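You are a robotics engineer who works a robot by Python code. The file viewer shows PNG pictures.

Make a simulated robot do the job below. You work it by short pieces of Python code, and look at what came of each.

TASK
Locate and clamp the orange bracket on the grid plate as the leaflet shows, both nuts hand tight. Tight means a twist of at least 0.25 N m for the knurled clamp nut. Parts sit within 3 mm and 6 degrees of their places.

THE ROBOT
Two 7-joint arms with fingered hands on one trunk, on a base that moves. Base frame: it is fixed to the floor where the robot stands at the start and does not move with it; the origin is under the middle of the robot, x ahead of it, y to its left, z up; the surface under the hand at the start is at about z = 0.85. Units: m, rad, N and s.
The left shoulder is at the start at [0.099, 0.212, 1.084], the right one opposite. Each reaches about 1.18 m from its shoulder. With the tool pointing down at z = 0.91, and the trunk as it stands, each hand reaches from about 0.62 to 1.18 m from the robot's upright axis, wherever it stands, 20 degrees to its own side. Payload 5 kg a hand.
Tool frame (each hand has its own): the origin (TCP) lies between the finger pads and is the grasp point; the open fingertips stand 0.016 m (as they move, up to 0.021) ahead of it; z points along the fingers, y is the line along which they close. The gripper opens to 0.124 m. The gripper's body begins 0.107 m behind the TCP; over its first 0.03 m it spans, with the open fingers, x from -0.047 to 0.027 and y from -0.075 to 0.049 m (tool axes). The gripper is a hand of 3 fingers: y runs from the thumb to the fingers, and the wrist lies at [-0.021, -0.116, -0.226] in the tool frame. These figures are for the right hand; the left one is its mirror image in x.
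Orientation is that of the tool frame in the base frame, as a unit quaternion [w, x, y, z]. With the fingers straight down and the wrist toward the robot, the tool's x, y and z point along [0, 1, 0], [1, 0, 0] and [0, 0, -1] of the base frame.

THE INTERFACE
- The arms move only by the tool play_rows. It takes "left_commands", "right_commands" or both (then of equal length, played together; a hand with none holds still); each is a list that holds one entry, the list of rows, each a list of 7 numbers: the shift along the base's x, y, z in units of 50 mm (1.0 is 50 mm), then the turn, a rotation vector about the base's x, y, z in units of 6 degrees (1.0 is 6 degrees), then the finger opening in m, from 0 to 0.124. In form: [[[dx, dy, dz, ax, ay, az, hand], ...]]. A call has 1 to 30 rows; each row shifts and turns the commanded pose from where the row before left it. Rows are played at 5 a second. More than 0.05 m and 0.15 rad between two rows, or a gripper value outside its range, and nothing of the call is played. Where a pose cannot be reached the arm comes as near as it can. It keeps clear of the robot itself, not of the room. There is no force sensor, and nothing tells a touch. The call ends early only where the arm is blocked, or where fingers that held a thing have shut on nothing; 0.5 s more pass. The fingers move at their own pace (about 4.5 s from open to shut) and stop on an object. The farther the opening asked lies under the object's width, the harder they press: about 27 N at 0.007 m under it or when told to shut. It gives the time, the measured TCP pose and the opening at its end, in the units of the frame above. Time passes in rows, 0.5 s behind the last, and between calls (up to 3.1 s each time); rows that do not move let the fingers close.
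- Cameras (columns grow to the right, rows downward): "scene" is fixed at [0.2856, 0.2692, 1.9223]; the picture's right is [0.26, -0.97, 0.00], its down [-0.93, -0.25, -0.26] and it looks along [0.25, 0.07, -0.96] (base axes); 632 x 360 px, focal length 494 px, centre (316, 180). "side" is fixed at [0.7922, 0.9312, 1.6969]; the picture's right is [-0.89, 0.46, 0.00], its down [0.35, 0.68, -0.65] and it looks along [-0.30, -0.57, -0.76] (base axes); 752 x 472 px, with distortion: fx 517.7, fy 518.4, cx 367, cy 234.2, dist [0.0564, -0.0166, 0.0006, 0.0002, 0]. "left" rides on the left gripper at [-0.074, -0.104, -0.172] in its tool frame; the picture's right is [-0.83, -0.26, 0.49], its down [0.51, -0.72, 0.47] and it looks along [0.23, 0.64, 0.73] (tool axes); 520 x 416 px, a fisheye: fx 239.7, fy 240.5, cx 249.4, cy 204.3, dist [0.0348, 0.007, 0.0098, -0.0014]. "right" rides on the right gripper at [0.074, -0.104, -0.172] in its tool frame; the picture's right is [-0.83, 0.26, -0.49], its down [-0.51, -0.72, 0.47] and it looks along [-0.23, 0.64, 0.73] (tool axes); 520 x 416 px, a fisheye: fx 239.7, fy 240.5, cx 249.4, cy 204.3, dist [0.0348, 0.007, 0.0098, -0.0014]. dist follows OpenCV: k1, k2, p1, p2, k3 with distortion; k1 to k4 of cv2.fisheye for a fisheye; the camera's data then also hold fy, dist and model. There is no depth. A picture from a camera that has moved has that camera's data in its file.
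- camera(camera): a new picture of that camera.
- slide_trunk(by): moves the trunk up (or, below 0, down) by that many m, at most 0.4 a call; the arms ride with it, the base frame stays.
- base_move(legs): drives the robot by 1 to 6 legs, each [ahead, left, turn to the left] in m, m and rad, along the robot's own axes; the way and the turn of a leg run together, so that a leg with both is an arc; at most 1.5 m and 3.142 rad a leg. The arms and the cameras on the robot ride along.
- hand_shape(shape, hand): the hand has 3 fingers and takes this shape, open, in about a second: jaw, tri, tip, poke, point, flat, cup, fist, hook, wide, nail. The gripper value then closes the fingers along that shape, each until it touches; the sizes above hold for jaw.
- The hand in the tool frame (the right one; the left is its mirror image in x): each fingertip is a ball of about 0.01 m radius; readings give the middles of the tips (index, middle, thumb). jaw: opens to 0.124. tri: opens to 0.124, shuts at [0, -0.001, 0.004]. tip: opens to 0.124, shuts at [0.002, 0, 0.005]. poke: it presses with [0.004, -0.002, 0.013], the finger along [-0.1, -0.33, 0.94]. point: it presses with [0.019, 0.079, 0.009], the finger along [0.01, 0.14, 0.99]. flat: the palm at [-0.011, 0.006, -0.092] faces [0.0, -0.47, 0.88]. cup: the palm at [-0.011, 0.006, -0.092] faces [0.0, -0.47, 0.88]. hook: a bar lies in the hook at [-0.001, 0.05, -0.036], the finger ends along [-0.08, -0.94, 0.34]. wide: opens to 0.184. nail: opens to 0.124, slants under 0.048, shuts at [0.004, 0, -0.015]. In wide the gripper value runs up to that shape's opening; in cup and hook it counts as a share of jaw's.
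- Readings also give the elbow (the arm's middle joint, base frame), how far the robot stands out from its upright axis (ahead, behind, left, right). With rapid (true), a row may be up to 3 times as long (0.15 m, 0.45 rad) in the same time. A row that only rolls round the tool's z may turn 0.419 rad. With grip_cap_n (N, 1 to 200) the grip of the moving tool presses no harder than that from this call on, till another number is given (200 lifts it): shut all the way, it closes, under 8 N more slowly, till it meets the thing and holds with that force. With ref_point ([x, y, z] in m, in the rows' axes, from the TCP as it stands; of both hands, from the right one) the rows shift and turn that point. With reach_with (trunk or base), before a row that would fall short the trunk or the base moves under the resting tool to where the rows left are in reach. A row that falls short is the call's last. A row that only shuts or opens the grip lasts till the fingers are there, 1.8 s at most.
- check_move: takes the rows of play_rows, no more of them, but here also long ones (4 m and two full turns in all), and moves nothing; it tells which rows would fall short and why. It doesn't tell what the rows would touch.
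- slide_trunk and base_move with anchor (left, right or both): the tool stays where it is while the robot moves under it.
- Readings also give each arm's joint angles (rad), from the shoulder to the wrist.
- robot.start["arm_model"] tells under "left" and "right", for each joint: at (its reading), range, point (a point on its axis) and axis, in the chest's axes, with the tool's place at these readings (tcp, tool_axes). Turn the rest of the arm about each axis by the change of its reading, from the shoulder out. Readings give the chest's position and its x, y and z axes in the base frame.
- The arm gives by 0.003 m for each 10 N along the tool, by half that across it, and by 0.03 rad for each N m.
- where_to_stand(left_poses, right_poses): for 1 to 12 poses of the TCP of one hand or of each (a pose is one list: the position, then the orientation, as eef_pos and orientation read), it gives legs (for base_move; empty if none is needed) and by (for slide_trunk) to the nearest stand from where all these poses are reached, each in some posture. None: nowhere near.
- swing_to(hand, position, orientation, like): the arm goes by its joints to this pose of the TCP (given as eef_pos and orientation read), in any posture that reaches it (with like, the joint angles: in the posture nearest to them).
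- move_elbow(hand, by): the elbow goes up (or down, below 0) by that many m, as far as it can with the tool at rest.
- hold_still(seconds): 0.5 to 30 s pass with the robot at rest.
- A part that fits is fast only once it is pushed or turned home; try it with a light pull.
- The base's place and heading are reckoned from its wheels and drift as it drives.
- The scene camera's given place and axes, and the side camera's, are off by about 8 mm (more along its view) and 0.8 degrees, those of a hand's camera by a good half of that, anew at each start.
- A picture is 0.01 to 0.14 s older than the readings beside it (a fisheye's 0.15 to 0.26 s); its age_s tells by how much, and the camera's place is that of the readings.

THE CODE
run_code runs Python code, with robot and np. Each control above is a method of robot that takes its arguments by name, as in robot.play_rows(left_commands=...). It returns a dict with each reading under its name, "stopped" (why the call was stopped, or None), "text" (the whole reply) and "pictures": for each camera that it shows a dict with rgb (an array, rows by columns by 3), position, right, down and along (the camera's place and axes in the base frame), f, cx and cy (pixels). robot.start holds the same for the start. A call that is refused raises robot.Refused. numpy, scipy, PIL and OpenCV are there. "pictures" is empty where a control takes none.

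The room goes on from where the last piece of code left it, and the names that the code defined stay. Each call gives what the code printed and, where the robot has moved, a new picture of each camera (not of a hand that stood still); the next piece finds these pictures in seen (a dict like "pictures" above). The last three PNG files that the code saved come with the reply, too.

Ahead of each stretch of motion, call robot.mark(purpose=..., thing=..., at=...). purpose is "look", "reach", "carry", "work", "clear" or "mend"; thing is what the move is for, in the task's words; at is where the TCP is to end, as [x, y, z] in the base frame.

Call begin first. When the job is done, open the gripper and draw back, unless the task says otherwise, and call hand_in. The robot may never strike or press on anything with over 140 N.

Request:
begin()

```text
The code runs in /workdir/runs/start0.
t: 0.0
left_eef_pos: [0.5858, 0.6166, 1.1963]
left_orientation: [0.0, 0.707, 0.707, 0.0]
left_opening: 0.1232
left_shape: jaw
left_fingertips: [[-0.0087, 0.0711, 0.004], [0.0166, 0.0704, 0.0053], [-0.0004, -0.0722, 0.0019]]
left_joint angles: [0.853, 1.689, 0.424, 1.712, 1.677, -1.553, 0.188]
left_elbow: [0.1153, 0.6865, 1.1604]
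right_eef_pos: [0.6974, 0.1021, 1.1771]
right_orientation: [-0.001, 0.707, 0.707, 0.001]
right_opening: 0.1238
right_shape: jaw
right_fingertips: [[0.0093, 0.0716, 0.0046], [-0.0155, 0.0719, 0.0042], [0.0008, -0.0722, 0.0018]]
right_joint angles: [2.351, 0.244, -1.033, 1.744, 1.117, -2.011, 1.264]
right_elbow: [0.5648, -0.2964, 1.1699]
trunk travel left (down, up): [-0.273, 0.29]
robot x, y, heading: [0.0003, -0.0031, 0.002]
stands out: [0.793, 0.297, 0.758, 0.379]
chest position: [0.0826, -0.0007, 1.0968]
chest axes: [[0.8064, 0.0, -0.5914], [0.0, 1.0, 0.0], [0.5914, 0.0, 0.8064]]
at 0 s; pictures: scene, right, left, side
```

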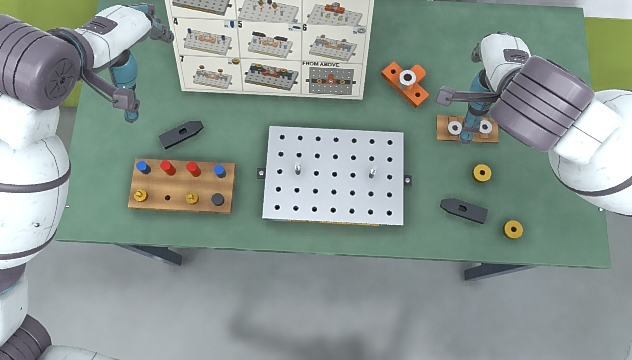

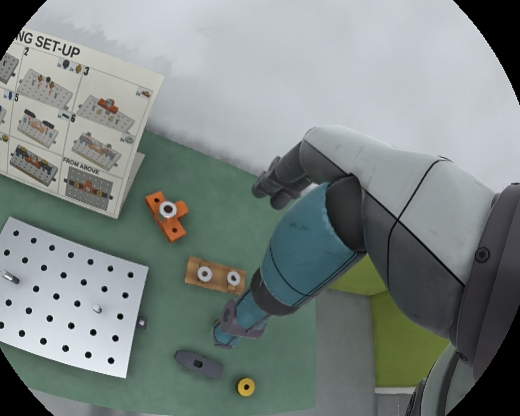

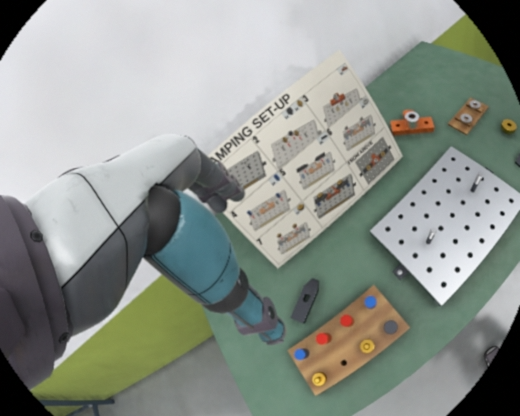

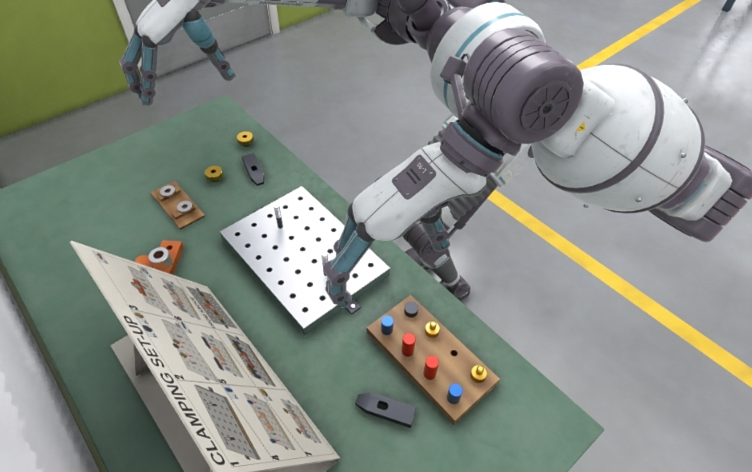

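```python
import cv2
from PIL import Image
print(robot.start.keys())
P=robot.start['pictures']
for k,v in P.items():
    print(k,{a:(b if a!='rgb' else b.shape) for a,b in v.items()})
def crop(p,box,s,name):
    im=Image.fromarray(p['rgb']).crop(box)
    im=im.resize((int(im.width*s),int(im.height*s)),Image.LANCZOS); im.save(name)
crop(P['scene'],(165,0,385,110),6,'a.png')
crop(P['right'],(0,20,180,230),5,'b.png')
crop(P['left'],(200,40,410,280),5,'c.png')
print(robot.start['arm_model'])
```

```text
dict_keys(['stopped', 'text', 't', 'left_eef_pos', 'left_orientation', 'left_opening', 'left_shape', 'left_fingertips', 'left_joint angles', 'left_elbow', 'right_eef_pos', 'right_orientation', 'right_opening', 'right_shape', 'right_fingertips', 'right_joint angles', 'right_elbow', 'trunk travel left (down, up)', 'robot x, y, heading', 'stands out', 'chest position', 'chest axes', 'pictures', 'arm_model'])
scene {'position': array([0.2856, 0.2692, 1.9223]), 'right': array([ 0.2616, -0.9652,  0.    ]), 'down': array([-0.9311, -0.2524, -0.2634]), 'along': array([ 0.2542,  0.0689, -0.9647]), 'f': 494.5, 'cx': 316.0, 'cy': 180.0, 'age_s': 0.093, 'rgb': (360, 632, 3)}
right {'position': array([0.5928, 0.1747, 1.3484]), 'right': array([ 0.2609, -0.8301,  0.4927]), 'down': array([-0.722 , -0.5066, -0.4713]), 'along': array([ 0.6408, -0.2328, -0.7315]), 'f': 239.7, 'cx': 249.4, 'cy': 204.3, 'fy': 240.5, 'dist': array([ 0.0348,  0.007 ,  0.0098, -0.0014]), 'model': 'fisheye', 'age_s': 0.207, 'rgb': (416, 520, 3)}
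left {'position': array([0.4812, 0.5422, 1.369 ]), 'right': array([-0.2628, -0.8304, -0.4913]), 'down': array([-0.7215,  0.5073, -0.4714]), 'along': array([ 0.6407,  0.2306, -0.7324]), 'f': 239.7, 'cx': 249.4, 'cy': 204.3, 'fy': 240.5, 'dist': array([ 0.0348,  0.007 ,  0.0098, -0.0014]), 'model': 'fisheye', 'age_s': 0.203, 'rgb': (416, 520, 3)}
side {'position': array([0.7922, 0.9312, 1.6969]), 'right': array([-0.8854,  0.4648,  0.    ]), 'down': array([ 0.3547,  0.6756, -0.6463]), 'along': array([-0.3004, -0.5722, -0.7631]), 'f': 517.7, 'cx': 367.0, 'cy': 234.2, 'fy': 518.4, 'dist': array([ 0.0564, -0.0166,  0.0006,  0.0002,  0.    ]), 'model': 'radial', 'age_s': 0.088, 'rgb': (472, 752, 3)}
{'left': {'at': [0.85312, 1.68878, 0.42481, 1.7113, 1.67656, -1.55264, 0.18832], 'range': [[-1.15192, 2.96706], [-0.40143, 2.56563], [-2.56563, 2.56563], [0.03491, 2.51327], [-2.86234, 2.86234], [-2.00713, 2.00713], [-3.00197, 3.00197]], 'point': [[0.02, 0.1279, 0.0], [0.02, 0.2117, 0.0], [0.0073, 0.3543, 0.0111], [-0.012, 0.6851, 0.0713], [0.0288, 0.6937, 0.2111], [0.119, 0.6375, 0.4919], [0.1716, 0.6375, 0.4761]], 'axis': [[0.0, -1.0, 0.0], [0.6576, 0.0, 0.7534], [0.0887, -0.9931, -0.0774], [0.9527, 0.1072, -0.2845], [-0.3003, 0.1871, -0.9353], [-0.0539, -0.9823, -0.1792], [-0.9576, 0.0, 0.2881]], 'slides': [False, False, False, False, False, False, False], 'tcp': [0.3457, 0.6162, 0.3786], 'tool_axes': [[0.0, 1.0, 0.0], [0.8064, 0.0, 0.5914], [0.5914, 0.0, -0.8064]]}, 'right': {'at': [2.35026, 0.24347, -1.03358, 1.74376, 1.11684, -2.0101, 1.26449], 'range': [[-1.15192, 2.96706], [-0.40143, 2.56563], [-2.56563, 2.56563], [0.03491, 2.51327], [-2.86234, 2.86234], [-2.00713, 2.00713], [-3.00197, 3.00197]], 'point': [[0.02, -0.128, 0.0], [0.02, -0.2117, 0.0], [0.1191, -0.2463, 0.0979],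 [0.3426, -0.2971, 0.3446], [0.3194, -0.1786, 0.4263], [0.2209, 0.0805, 0.5417], [0.2736, 0.0805, 0.5259]], 'axis': [[0.0, -1.0, 0.0], [0.7029, 0.0, -0.7113], [0.6903, -0.2411, 0.6822], [-0.6917, -0.4966, 0.5244], [-0.3279, 0.8629, 0.3845], [0.275, -0.3022, 0.9127], [0.9575, -0.0003, -0.2886]], 'slides': [False, False, False, False, False, False, False], 'tcp': [0.4476, 0.1018, 0.4283], 'tool_axes': [[0.0005, 1.0, 0.0006], [0.8067, -0.0007, 0.591], [0.591, 0.0002, -0.8067]]}}
at 0 s; pictures: a.png, b.png, c.png
```

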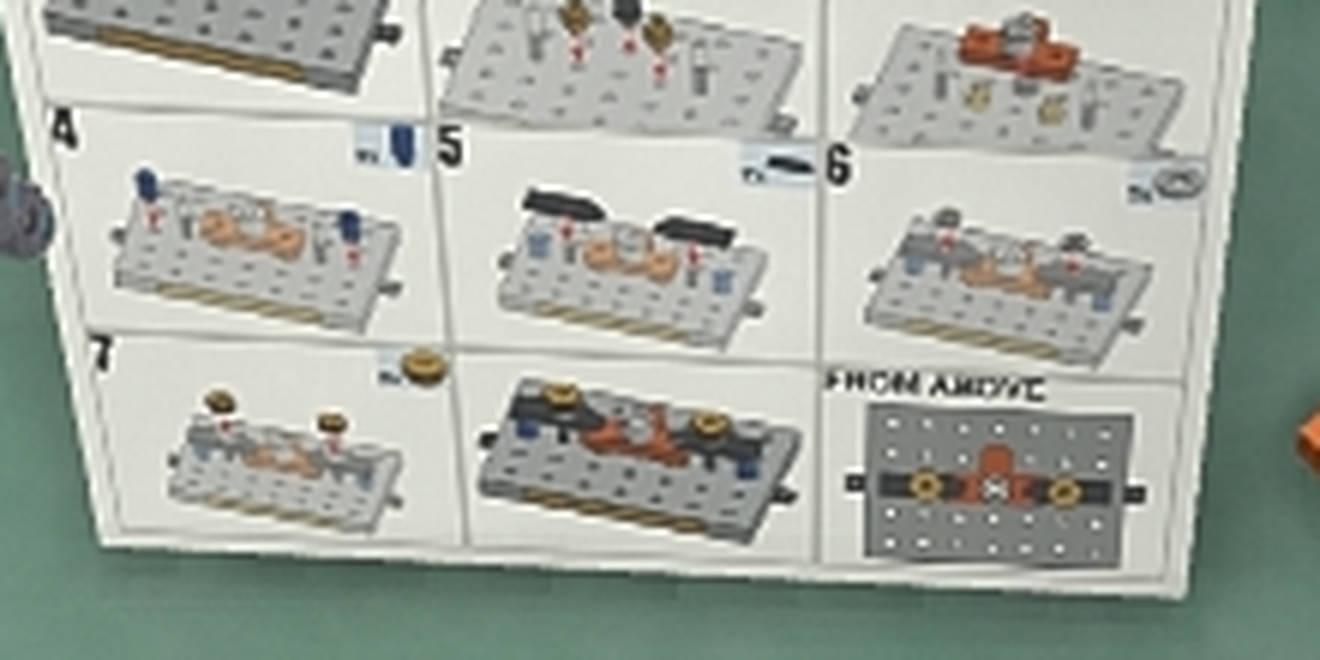

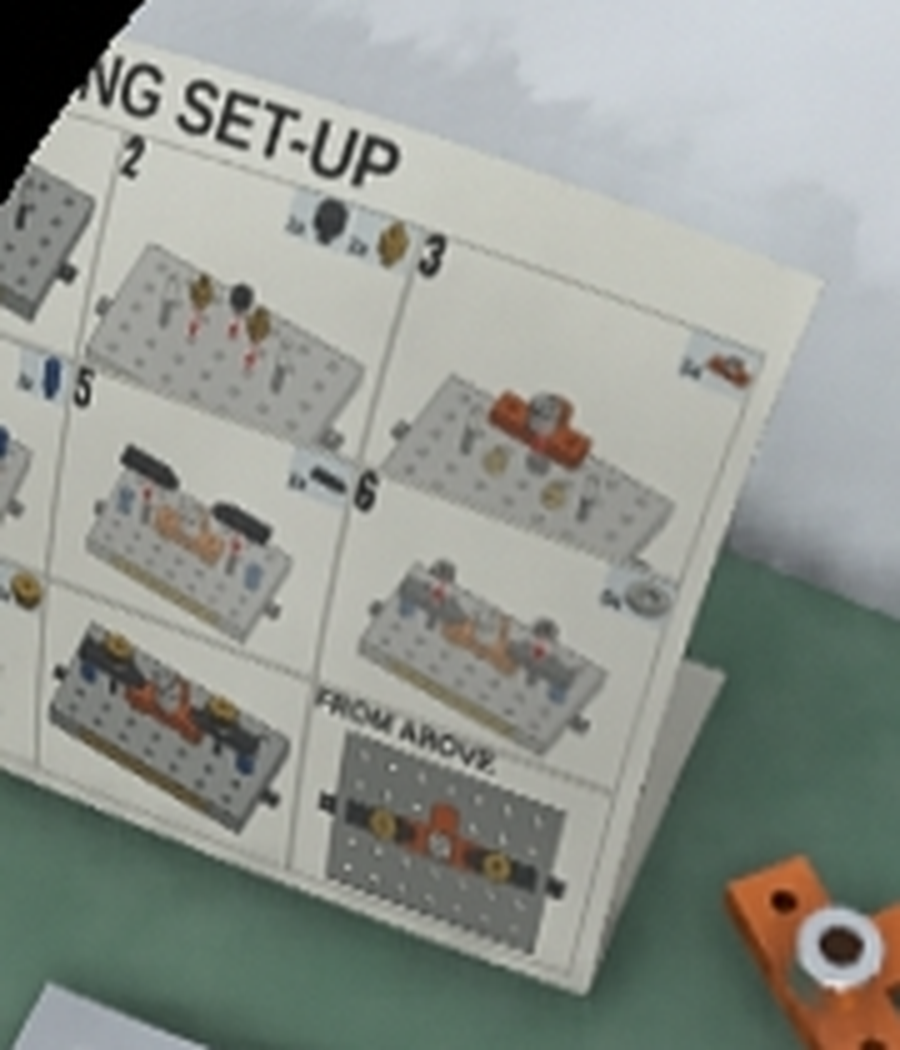

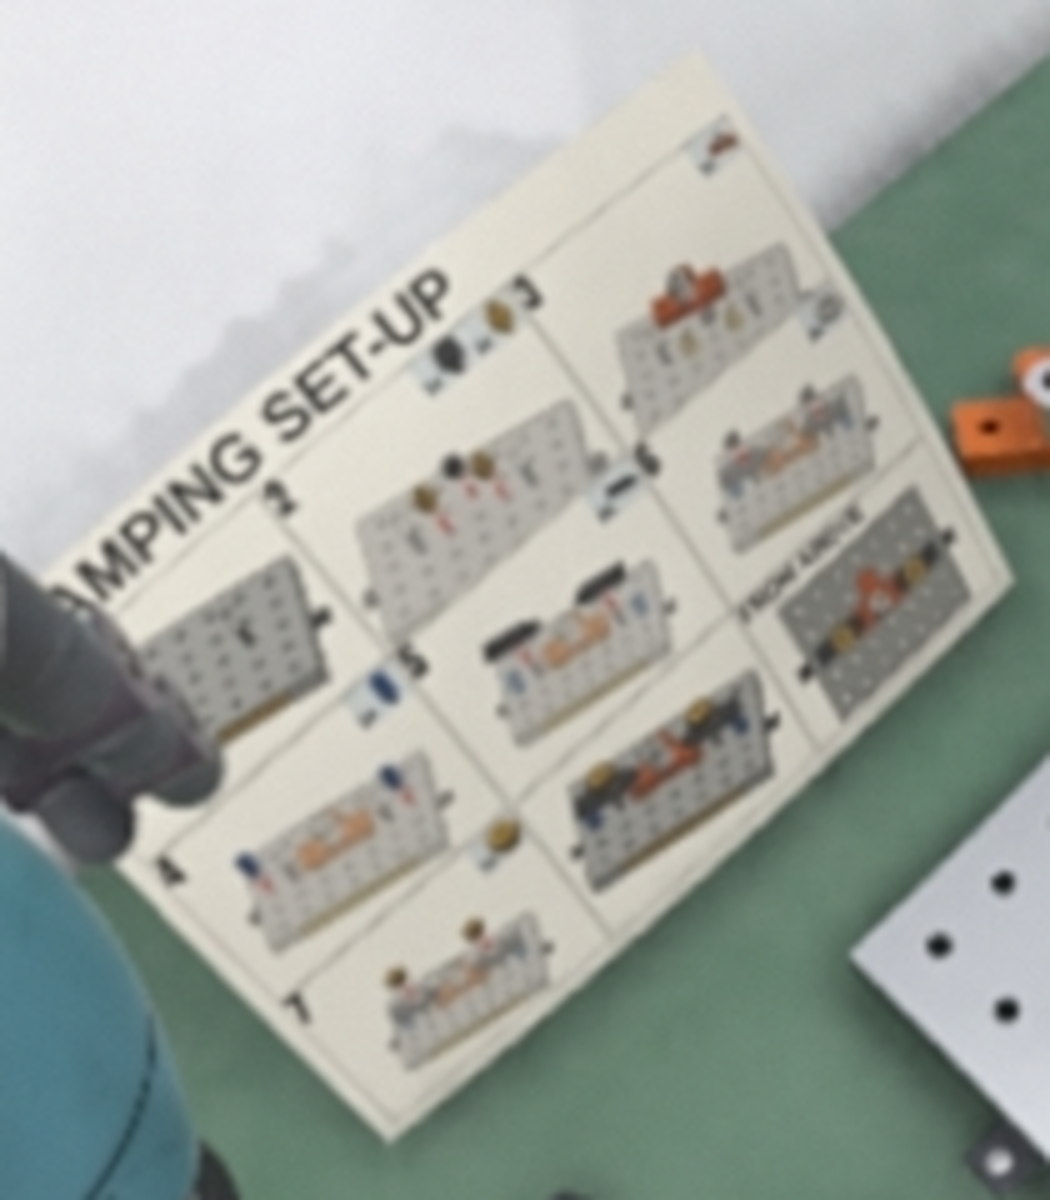

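```python
def avg(cam,n=6):
    ps=[robot.camera(camera=cam)['pictures'][cam] for i in range(n)]
    p=dict(ps[-1]); p['rgb']=np.mean([q['rgb'].astype(float) for q in ps],0).round().astype(np.uint8); return p
A={c:avg(c,6) for c in ['scene','side','left','right']}
crop(A['scene'],(115,105,425,240),5,'a.png')
crop(A['scene'],(370,50,550,250),6,'b.png')
crop(A['side'],(340,280,520,440),7,'c.png')
print(robot.camera(camera='scene')['text'])
```

```text
taken
at 0 s; pictures: a.png, b.png, c.png
```

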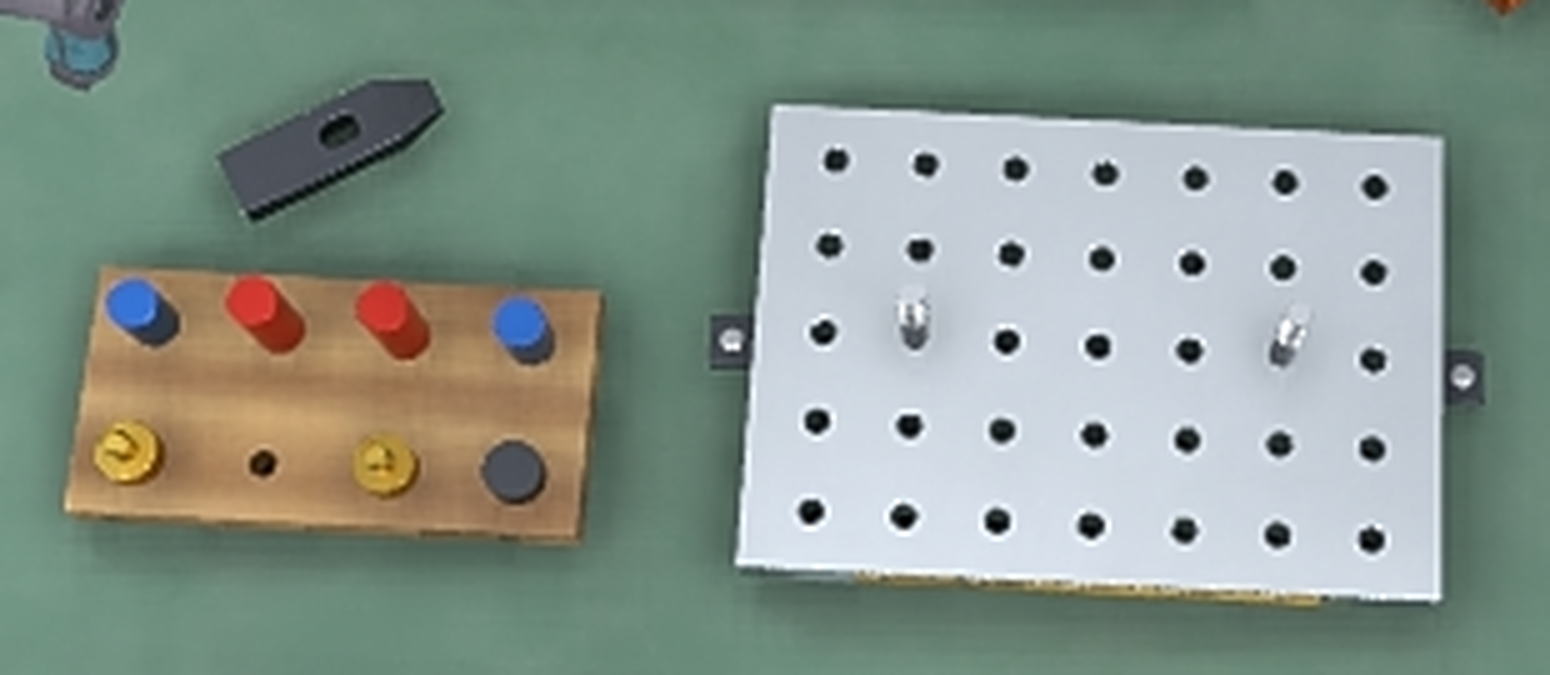

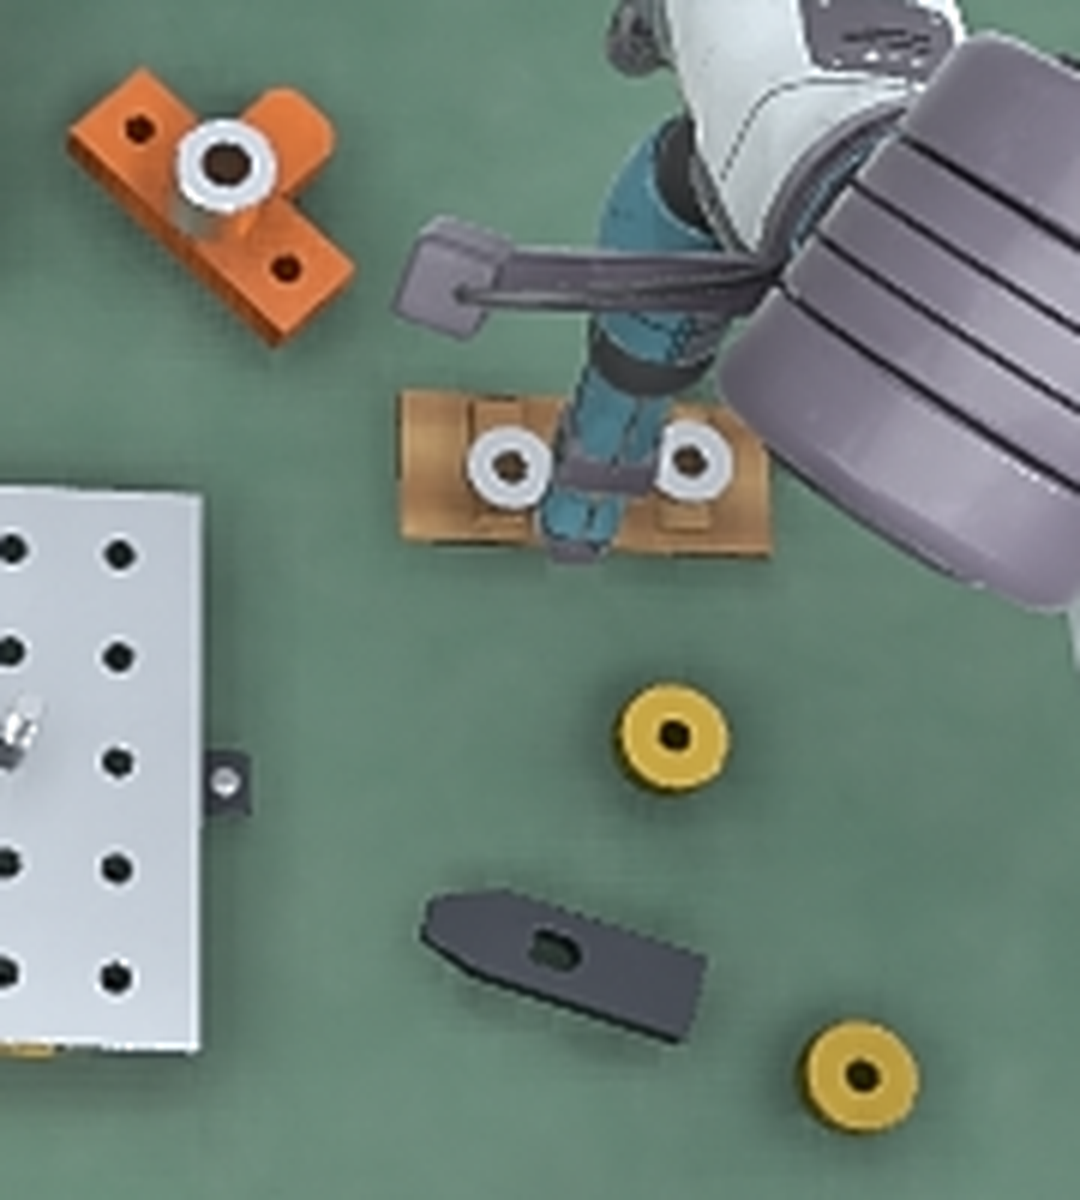

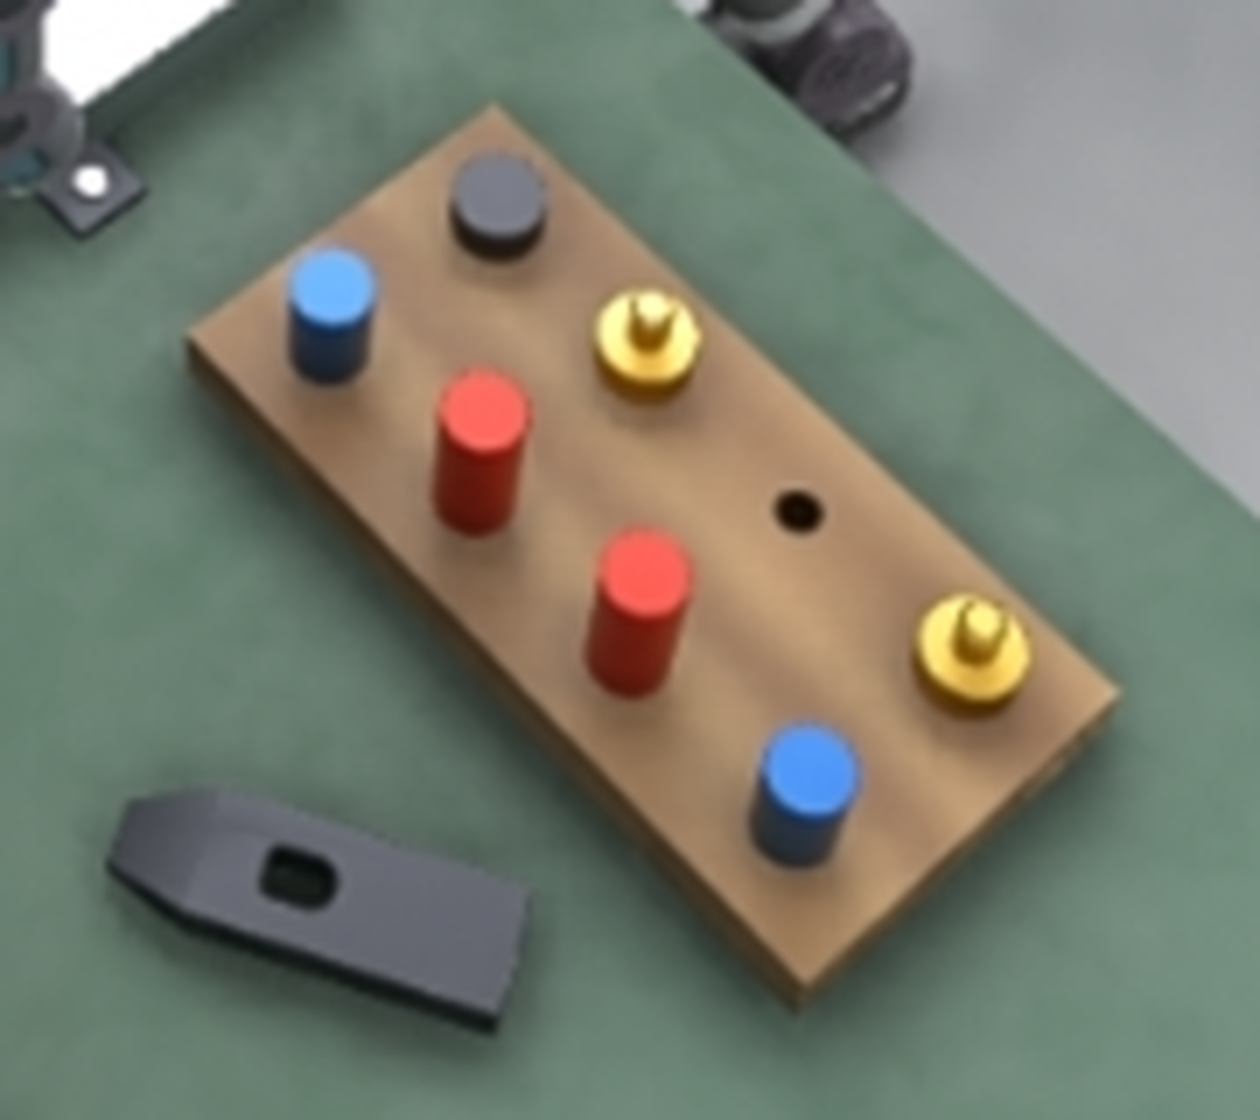

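```python
crop(A['side'],(120,115,400,335),5,'a.png')
crop(A['right'],(0,180,290,416),5,'b.png')
crop(A['left'],(280,90,520,400),4,'c.png')
```

```text
at 0 s; pictures: a.png, b.png, c.png
```

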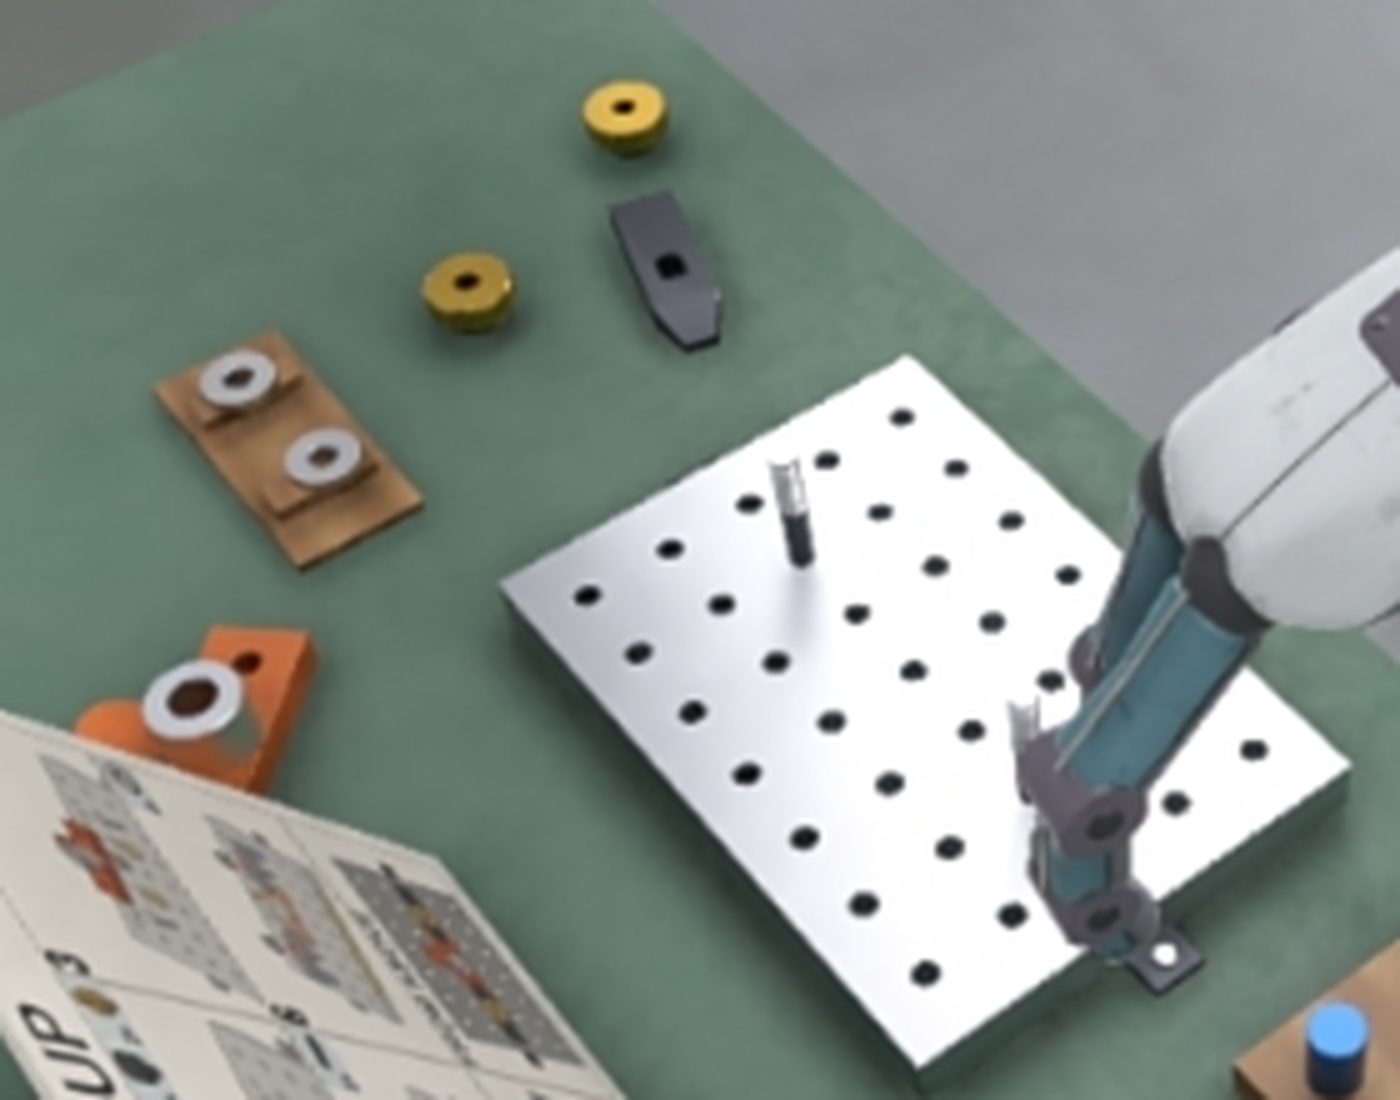

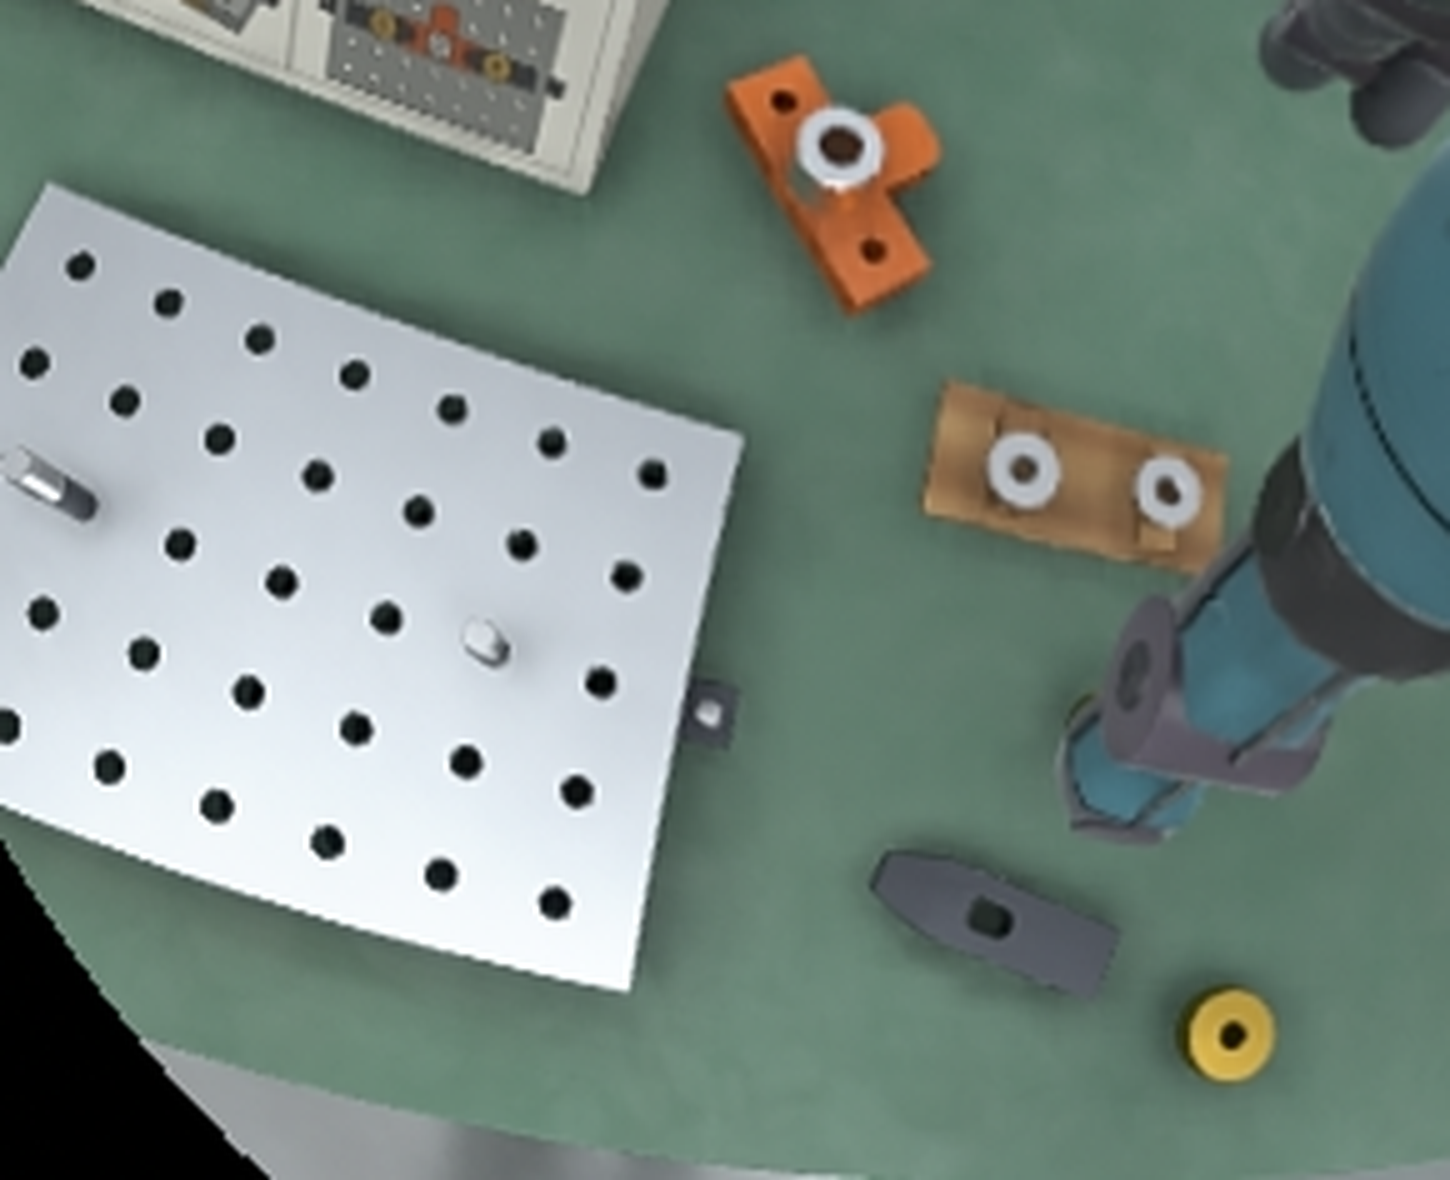

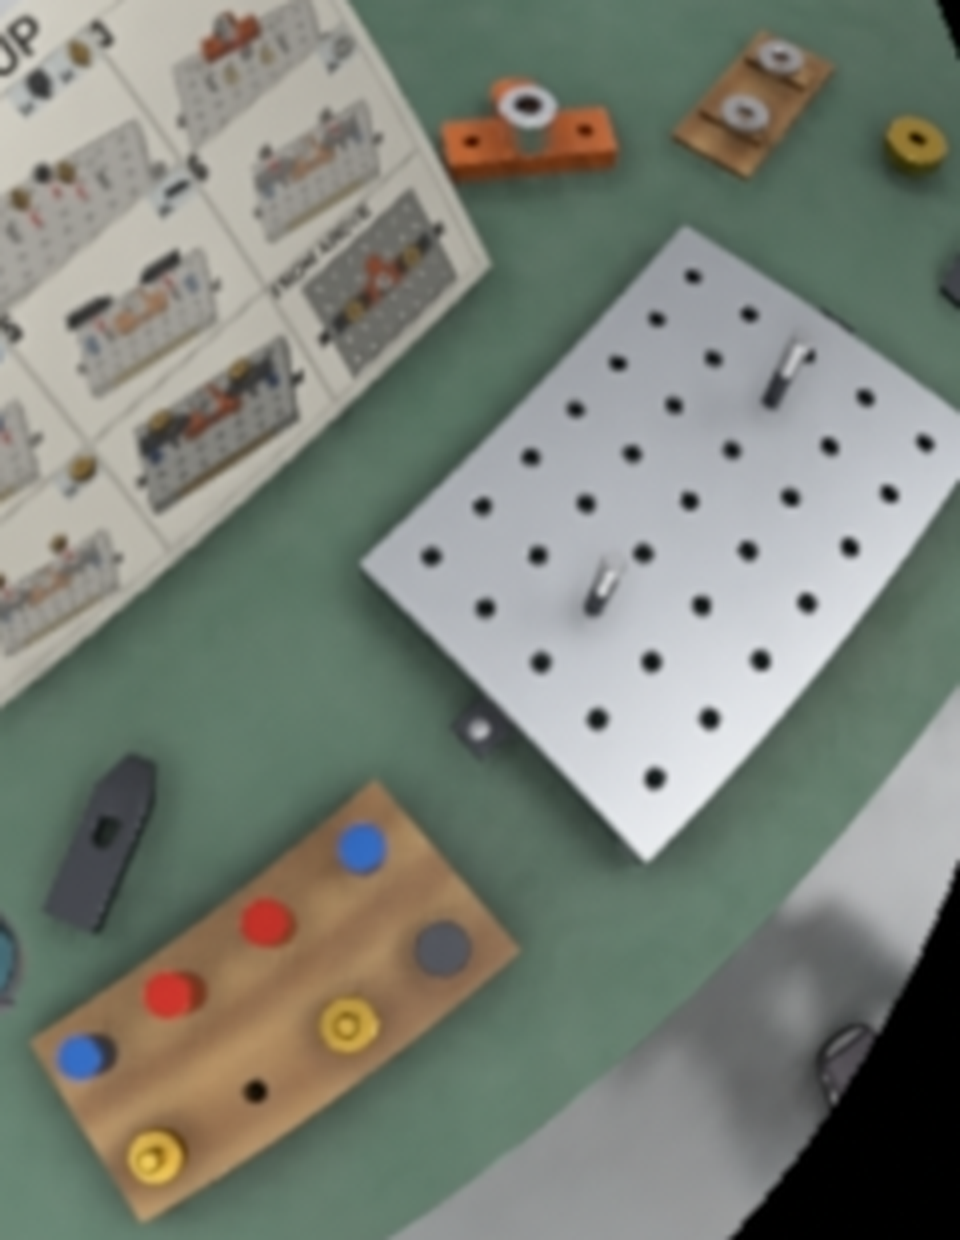

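```python
from scipy.spatial.transform import Rotation as Rot
from scipy.optimize import least_squares
def camR(p): 
    M=np.array([p['right'],p['down'],p['along']]).T
    u,s,vt=np.linalg.svd(M); return u@vt
def projc(p,Xc):
    Xc=np.atleast_2d(Xc); x=Xc[:,0]/Xc[:,2]; y=Xc[:,1]/Xc[:,2]
    m=p.get('model'); fx=p['f']; fy=p.get('fy',fx)
    if m=='fisheye':
        r=np.hypot(Xc[:,0],Xc[:,1]); th=np.arctan2(r,Xc[:,2]); k=p['dist']
        td=th*(1+k[0]*th**2+k[1]*th**4+k[2]*th**6+k[3]*th**8)
        s=td/np.maximum(r,1e-12); x=Xc[:,0]*s; y=Xc[:,1]*s
    elif m=='radial':
        k1,k2,p1,p2,k3=p['dist']; r2=x*x+y*y; s=1+k1*r2+k2*r2**2+k3*r2**3
        x,y=x*s+2*p1*x*y+p2*(r2+2*x*x), y*s+p1*(r2+2*y*y)+2*p2*x*y
    return np.stack([fx*x+p['cx'],fy*y+p['cy']],1)
def rayc(p,uv):
    uv=np.atleast_2d(np.array(uv,float)); m=p.get('model'); fx=p['f']; fy=p.get('fy',fx)
    x=(uv[:,0]-p['cx'])/fx; y=(uv[:,1]-p['cy'])/fy
    if m=='fisheye':
        td=np.hypot(x,y); th=td.copy(); k=p['dist']
        for i in range(20): th=td/(1+k[0]*th**2+k[1]*th**4+k[2]*th**6+k[3]*th**8)
        s=np.sin(th)/np.maximum(td,1e-12); d=np.stack([x*s,y*s,np.cos(th)],1)
    else:
        if m=='radial':
            K=np.array([[fx,0,p['cx']],[0,fy,p['cy']],[0,0,1]])
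            q=cv2.undistortPoints(uv.reshape(-1,1,2),K,np.array(p['dist'])).reshape(-1,2); x,y=q[:,0],q[:,1]
        d=np.stack([x,y,np.ones_like(x)],1); d/=np.linalg.norm(d,axis=1)[:,None]
    return d
# corrections: per camera 6 vector (dt in cam frame, rotvec in cam frame)
COR={c:np.zeros(6) for c in ['scene','side','left','right']}
for c in A: A[c]['name']=c
def pose(p,cor=None):
    c=COR[p['name']] if cor is None else cor
    R=camR(p); return R@Rot.from_rotvec(c[3:]).as_matrix(), p['position']+R@c[:3]
def proj(p,X,cor=None):
    R,t=pose(p,cor); return projc(p,(np.atleast_2d(X)-t)@R)
def onz(p,uv,z):
    R,t=pose(p); d=rayc(p,uv)@R.T; return t+d*((z-t[2])/d[:,2])[:,None]
def tri(obs):
    M=np.zeros((3,3)); b=np.zeros(3)
    for p,uv in obs:
        R,t=pose(p); d=(rayc(p,uv)@R.T)[0]; Q=np.eye(3)-np.outer(d,d); M+=Q; b+=Q@t
    X=np.linalg.solve(M,b)
    r=least_squares(lambda X:np.concatenate([proj(p,X)[0]-uv for p,uv in obs]),X)
    return r.x,r.fun.round(2)
# pixel convention: continuous coordinates, pixel centre at +0.5
def darkblob(p,uv,r=5):
    g=p['rgb'].astype(float).mean(2); u,v=uv
    for it in range(3):
        u0,v0=int(round(u-.5)),int(round(v-.5))
        if u0-r<0 or v0-r<0 or u0+r+1>g.shape[1] or v0+r+1>g.shape[0]: return None
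        w=g[v0-r:v0+r+1,u0-r:u0+r+1]; yy,xx=np.mgrid[v0-r:v0+r+1,u0-r:u0+r+1]
        ring=np.concatenate([w[0],w[-1],w[:,0],w[:,-1]]); bg=np.median(ring); lo=w.min()
        if bg-lo<40: return None
        m=np.clip((bg-w)/(bg-lo)*1.6-0.3,0,1)
        u,v=(m*xx).sum()/m.sum()+.5,(m*yy).sum()/m.sum()+.5
    if ring.min()<bg-0.3*(bg-lo): return None
    return np.array([u,v])
print(tri([(A['scene'],(115+835/5,105+160/5)),(A['side'],(120+926/5,115+973/5)),(A['right'],(80/5,180+266/5)),(A['left'],(280+431/4,90+556/4))]))
print(tri([(A['scene'],(115+1375/5,105+186/5)),(A['side'],(120+587/5,115+595/5)),(A['right'],(652/5,180+474/5)),(A['left'],(280+693/4,90+276/4))]))
print(tri([(A['scene'],(115+1371/5,105+540/5)),(A['side'],(120+902/5,115+417/5)),(A['right'],(555/5,180+903/5)),(A['left'],(280+925/4,90+443/4))]))
print(tri([(A['scene'],(115+810/5,105+511/5)),(A['side'],(120+1253/5,115+750/5)),(A['left'],(280+655/4,90+778/4))]))
```

```text
(array([0.64836729, 0.43342761, 0.88112452]), array([ 5.61, -3.86,  5.04,  1.06,  0.41, -2.28,  1.31,  1.85]))
(array([0.70043858, 0.20039868, 0.8785997 ]), array([ 4.1 , -4.17,  4.19,  1.46, -0.31, -0.9 ,  1.42,  1.05]))
(array([0.54392843, 0.16420704, 0.87470122]), array([ 4.93, -4.37,  4.52,  1.74, -0.63, -1.3 ,  2.31,  1.6 ]))
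(array([0.49457142, 0.40056947, 0.88177642]), array([ 5.54, -5.71,  5.01,  1.24,  1.03,  1.98]))
at 0 s; pictures: none, as the robot has not moved
```

```python
PL=np.array([0.5968,0.2996,0.879,np.radians(12.5)])
def plate(i,j,h=0,pl=None):
    # i: column -3..3 to the robot's right, j: row -2..2 away from robot
    pl=PL if pl is None else pl; a=pl[3]
    i=np.asarray(i,float); j=np.asarray(j,float)
    return np.stack([pl[0]+0.04*(j*np.cos(a)+i*np.sin(a)),pl[1]+0.04*(j*np.sin(a)-i*np.cos(a)),pl[2]+h+0*i],-1)
GRID=[(i,j) for i in range(-3,4) for j in range(-2,3) if (i,j) not in [(-2,0),(2,0)]]
def findholes(p,off=(0,0),r=5,tol=3,skip=()):
    out=[]
    for ij in GRID:
        if ij in skip: continue
        X=plate(*ij); R,t=pose(p)
        if ((X-t)@R)[2]<0.02: continue
        q=proj(p,X)[0]-off
        rr=r if r else int(np.linalg.norm(proj(p,X+[0.005,0,0])[0]-proj(p,X)[0])*1.5+2.5)
        b=darkblob(p,q,rr)
        if b is not None and np.linalg.norm(b-q)<tol: out.append((ij[0],ij[1],b[0],b[1]))
    return np.array(out)
OBS=[(A['scene'],findholes(A['scene'],(5,-4.5))),(A['side'],findholes(A['side'],(4.6,1.4))),(A['right'],findholes(A['right'],(0,-1.4),6)),(A['left'],findholes(A['left'],(1.5,1.6)))]
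print([len(o[1]) for o in OBS])
CN=['scene','side','left','right']
TIES=[]  # lists of (p,uv)
def BA(verbose=True):
    global PL
    def res(x):
        pl=x[:4]; cor={c:x[4+6*k:10+6*k] for k,c in enumerate(CN)}; r=[]
        for c in CN:
            s=1 if c in('scene','side') else 0.55
            r.append(cor[c]/(s*np.array([.005,.005,.008,.008,.008,.008])))
        for p,o in OBS: r.append(((proj(p,plate(o[:,0],o[:,1],0,pl),cor[p['name']])-o[:,2:])/0.4).ravel())
        for k,T in enumerate(TIES):
            X=x[28+3*k:31+3*k]
            for p,uv in T: r.append((proj(p,X,cor[p['name']])[0]-uv)/0.5)
        return np.concatenate(r)
    x0=np.concatenate([PL]+[COR[c] for c in CN]+[tri(T)[0] for T in TIES])
    s=least_squares(res,x0,x_scale=1e-3,loss='soft_l1',f_scale=2); x=s.x; PL=x[:4].copy()
    for k,c in enumerate(CN): COR[c]=x[4+6*k:10+6*k].copy()
    if verbose:
        sd=np.sqrt(np.diag(np.linalg.inv(s.jac.T@s.jac)))
        print('PL',PL[:3].round(4),np.degrees(PL[3]).round(2),sd[:4].round(4))
        for c in CN: print(c,(COR[c][:3]*1000).round(1),np.degrees(COR[c][3:]).round(2))
        print('rms',[np.sqrt(np.mean((proj(p,plate(o[:,0],o[:,1]))-o[:,2:])**2)).round(2) for p,o in OBS])
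BA()
```

```text
[33, 26, 29, 32]
PL [0.5971 0.2962 0.8763] 12.5 [0.0027 0.0022 0.0027 0.0032]
scene [ 3.9 -3.1 12. ] [ 0.3   0.58 -0.31]
side [ 5.2  0.8 -7.3] [-0.03  0.18 -0.09]
left [-0.6  0.9 -4.9] [-0.29  0.21 -0.18]
right [0.9 0.1 4.1] [-0.27  0.15  0.4 ]
rms [np.float64(0.05), np.float64(0.07), np.float64(0.09), np.float64(0.07)]
at 0 s; pictures: none, as the robot has not moved
```

```python
S,D,L,R_=A['scene'],A['side'],A['left'],A['right']
sa=lambda x,y:(S,np.array((115+x/5,105+y/5))); sb=lambda x,y:(S,np.array((370+x/6,50+y/6)))
dc=lambda x,y:(D,np.array((340+x/7,280+y/7))); da=lambda x,y:(D,np.array((120+x/5,115+y/5)))
rb=lambda x,y:(R_,np.array((x/5,180+y/5))); lc=lambda x,y:(L,np.array((280+x/4,90+y/4)))
pts={
'blueL':[sa(133,303),dc(810,770),lc(80,1057)],
'blueR':[sa(519,321),dc(333,286),lc(362,848)],
'red1':[sa(252,299),dc(645,573),lc(169,995)],
'red2':[sa(381,305),dc(484,409),lc(265,922)],
'rest':[sa(513,470),dc(498,194),lc(442,948)],
'pinR collar':[sa(384,463),dc(648,337),lc(348,1025)],
'pinL collar':[sa(127,450),dc(974,649),lc(155,1157)],
'pinR tip':[sa(379,456),dc(652,303),lc(346,1026)],
'pinL tip':[sa(117,444),dc(984,617),lc(149,1160)],
'rackhole':[sa(262,463),dc(799,511),lc(256,1091)],
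'rack c1':[sa(603,292),dc(186,336),lc(376,779)],
'rack c2':[sa(580,537),dc(495,102),lc(521,951)],
'rack c3':[sa(65,510),dc(1121,691),lc(143,1223)],
'rack c4':[sa(102,266),dc(806,986),lc(30,1044)],
'strapL slot':[sa(339,130),dc(299,878),lc(105,831)],
'strapL c':[sa(217,159),dc(496,1017),lc(45,910)],
'strapL c2':[sa(248,212),dc(532,892),lc(95,932)],
'strapR slot':[sb(555,950),da(671,265),rb(990,918)],
'nut1':[sb(675,735),da(467,282),lc(918,138)],
'nut2':[sb(863,1075),da(624,107),rb(1232,1035)],
'w1':[sb(511,467),da(323,456),rb(1024,470),lc(745,112)],
'w2':[sb(689,461),da(238,378),rb(1168,491),lc(781,57)],
'boss':[sb(227,164),da(192,698),rb(841,146),lc(528,104)],
'bh1':[sb(140,129),rb(784,100),lc(471,141)],
'bh2':[sb(287,268),da(247,662),rb(873,250),lc(586,131)],
'studR':[sa(1298,315),da(784,462),rb(481,635),lc(803,340)],
'studL':[sa(912,297),rb(12,462),lc(612,560)],
'tab':[sa(732,339),dc(91,182),lc(479,730)],
'wrack':[sb(401,391),da(301,564),rb(947,380),lc(674,134)],
}
M={}
for k,v in pts.items():
    M[k],e=tri(v); print(k,M[k].round(4),np.abs(e).max())
print(tri([(S,np.array([611,267.5])),(D,np.array([224,96]))]),tri([(S,np.array([55,239.5])),(D,np.array([604,429]))]))
print(plate(-2,0),plate(2,0))
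```

```text
blueL [0.4985 0.6961 0.9018] 0.24
blueR [0.5339 0.5356 0.9031] 0.24
red1 [0.5102 0.6425 0.915 ] 0.53
red2 [0.5222 0.5891 0.9167] 0.4
rest [0.4757 0.5223 0.8842] 0.22
pinR collar [0.4635 0.5761 0.8838] 0.15
pinL collar [0.4398 0.6835 0.8834] 0.1
pinR tip [0.4636 0.5753 0.8989] 0.34
pinL tip [0.4396 0.6825 0.8981] 0.38
rackhole [0.4517 0.6297 0.8716] 0.36
rack c1 [0.5647 0.5135 0.8692] 0.17
rack c2 [0.4567 0.4895 0.8707] 0.36
rack c3 [0.4094 0.7044 0.8708] 0.26
rack c4 [0.5166 0.7288 0.8707] 0.64
strapL slot [0.6069 0.6517 0.866 ] 0.04
strapL c [0.5812 0.6999 0.8625] 0.65
strapL c2 [0.5594 0.6785 0.8626] 0.43
strapR slot [0.5997 0.01   0.8667] 0.18
nut1 [ 0.6886 -0.0157  0.8728] 0.24
nut2 [ 0.5822 -0.1027  0.8729] 0.15
w1 [0.7767 0.0622 0.8718] 0.27
w2 [ 0.7972 -0.0023  0.8718] 0.27
boss [0.856  0.1946 0.8984] 0.33
bh1 [0.8772 0.2286 0.8714] 0.35
bh2 [0.8344 0.1609 0.8706] 0.39
studR [0.6144 0.2183 0.9356] 0.65
studL [0.5796 0.375  0.9388] 0.5
tab [0.5622 0.4543 0.8582] 0.25
wrack [0.8018 0.1063 0.8589] 0.51
(array([ 0.56548179, -0.33061756,  0.84217279]), array([ 0.47, -0.54,  0.84,  0.29])) (array([0.30240539, 0.84225405, 0.84484842]), array([-0.94,  0.48, -0.81,  0.05]))
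[0.57983377 0.37430066 0.87628315] [0.61446265 0.21809298 0.87628315]
at 0 s; pictures: none, as the robot has not moved
```

```python
def ortho(p,c,z,half=0.06,px=0.0002,ang=0,grid=0.01):
    # picture up = direction ang (from base x), right = ang-90
    n=int(round(2*half/px)); s=(np.arange(n)+.5)*px-half
    U,V=np.meshgrid(s,-s); ca,sa_=np.cos(ang),np.sin(ang)
    X=np.stack([c[0]+V*ca+U*sa_,c[1]+V*sa_-U*ca,np.full_like(U,z)],-1).reshape(-1,3)
    q=(proj(p,X)-0.5).astype(np.float32).reshape(n,n,2)
    im=cv2.remap(p['rgb'],q[...,0],q[...,1],cv2.INTER_CUBIC)
    if grid:
        ov=im.copy()
        for g in np.arange(-int(half/grid),int(half/grid)+1):
            k=int(round((g*grid+half)/px)); col=(255,0,255) if g==0 else (255,255,0)
            cv2.line(ov,(k,0),(k,n),col,1); cv2.line(ov,(0,k),(n,k),col,1)
        im=cv2.addWeighted(im,0.65,ov,0.35,0)
    return im
def sheet(ims,name,cols=None):
    cols=cols or len(ims); h=max(i.shape[0] for i in ims); w=max(i.shape[1] for i in ims)
    rows=-(-len(ims)//cols); o=np.zeros((rows*h,cols*w,3),np.uint8)
    for k,i in enumerate(ims): o[k//cols*h:k//cols*h+i.shape[0],k%cols*w:k%cols*w+i.shape[1]]=i
    Image.fromarray(o).save(name)
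sheet([ortho(p,M['strapL slot'],0.863,0.07,0.0003) for p in (S,D,L)]+[ortho(p,M['strapR slot'],0.863,0.07,0.0003) for p in (S,D,R_)],'a.png',3)
d=M['bh1']-M['bh2']; ab=np.arctan2(d[1],d[0])-np.pi/2; print(np.degrees(ab),np.linalg.norm(d))
sheet([ortho(p,M['boss'],0.871,0.07,0.0003,ab) for p in (S,L,R_)]+[ortho(p,M['boss'],0.8984,0.035,0.00015,ab) for p in (S,D,R_)],'b.png',3)
sheet([ortho(p,M[k],M[k][2],0.03,0.0002) for k,ps in [('nut2',(S,D,R_)),('w1',(S,D,R_)),('rest',(S,D,L)),('pinR collar',(S,D,L)),('blueR',(S,D,L))] for p in ps],'c.png',6)
```

```text
-32.272906512215854 0.08008693219265774
at 0 s; pictures: a.png, b.png, c.png
```

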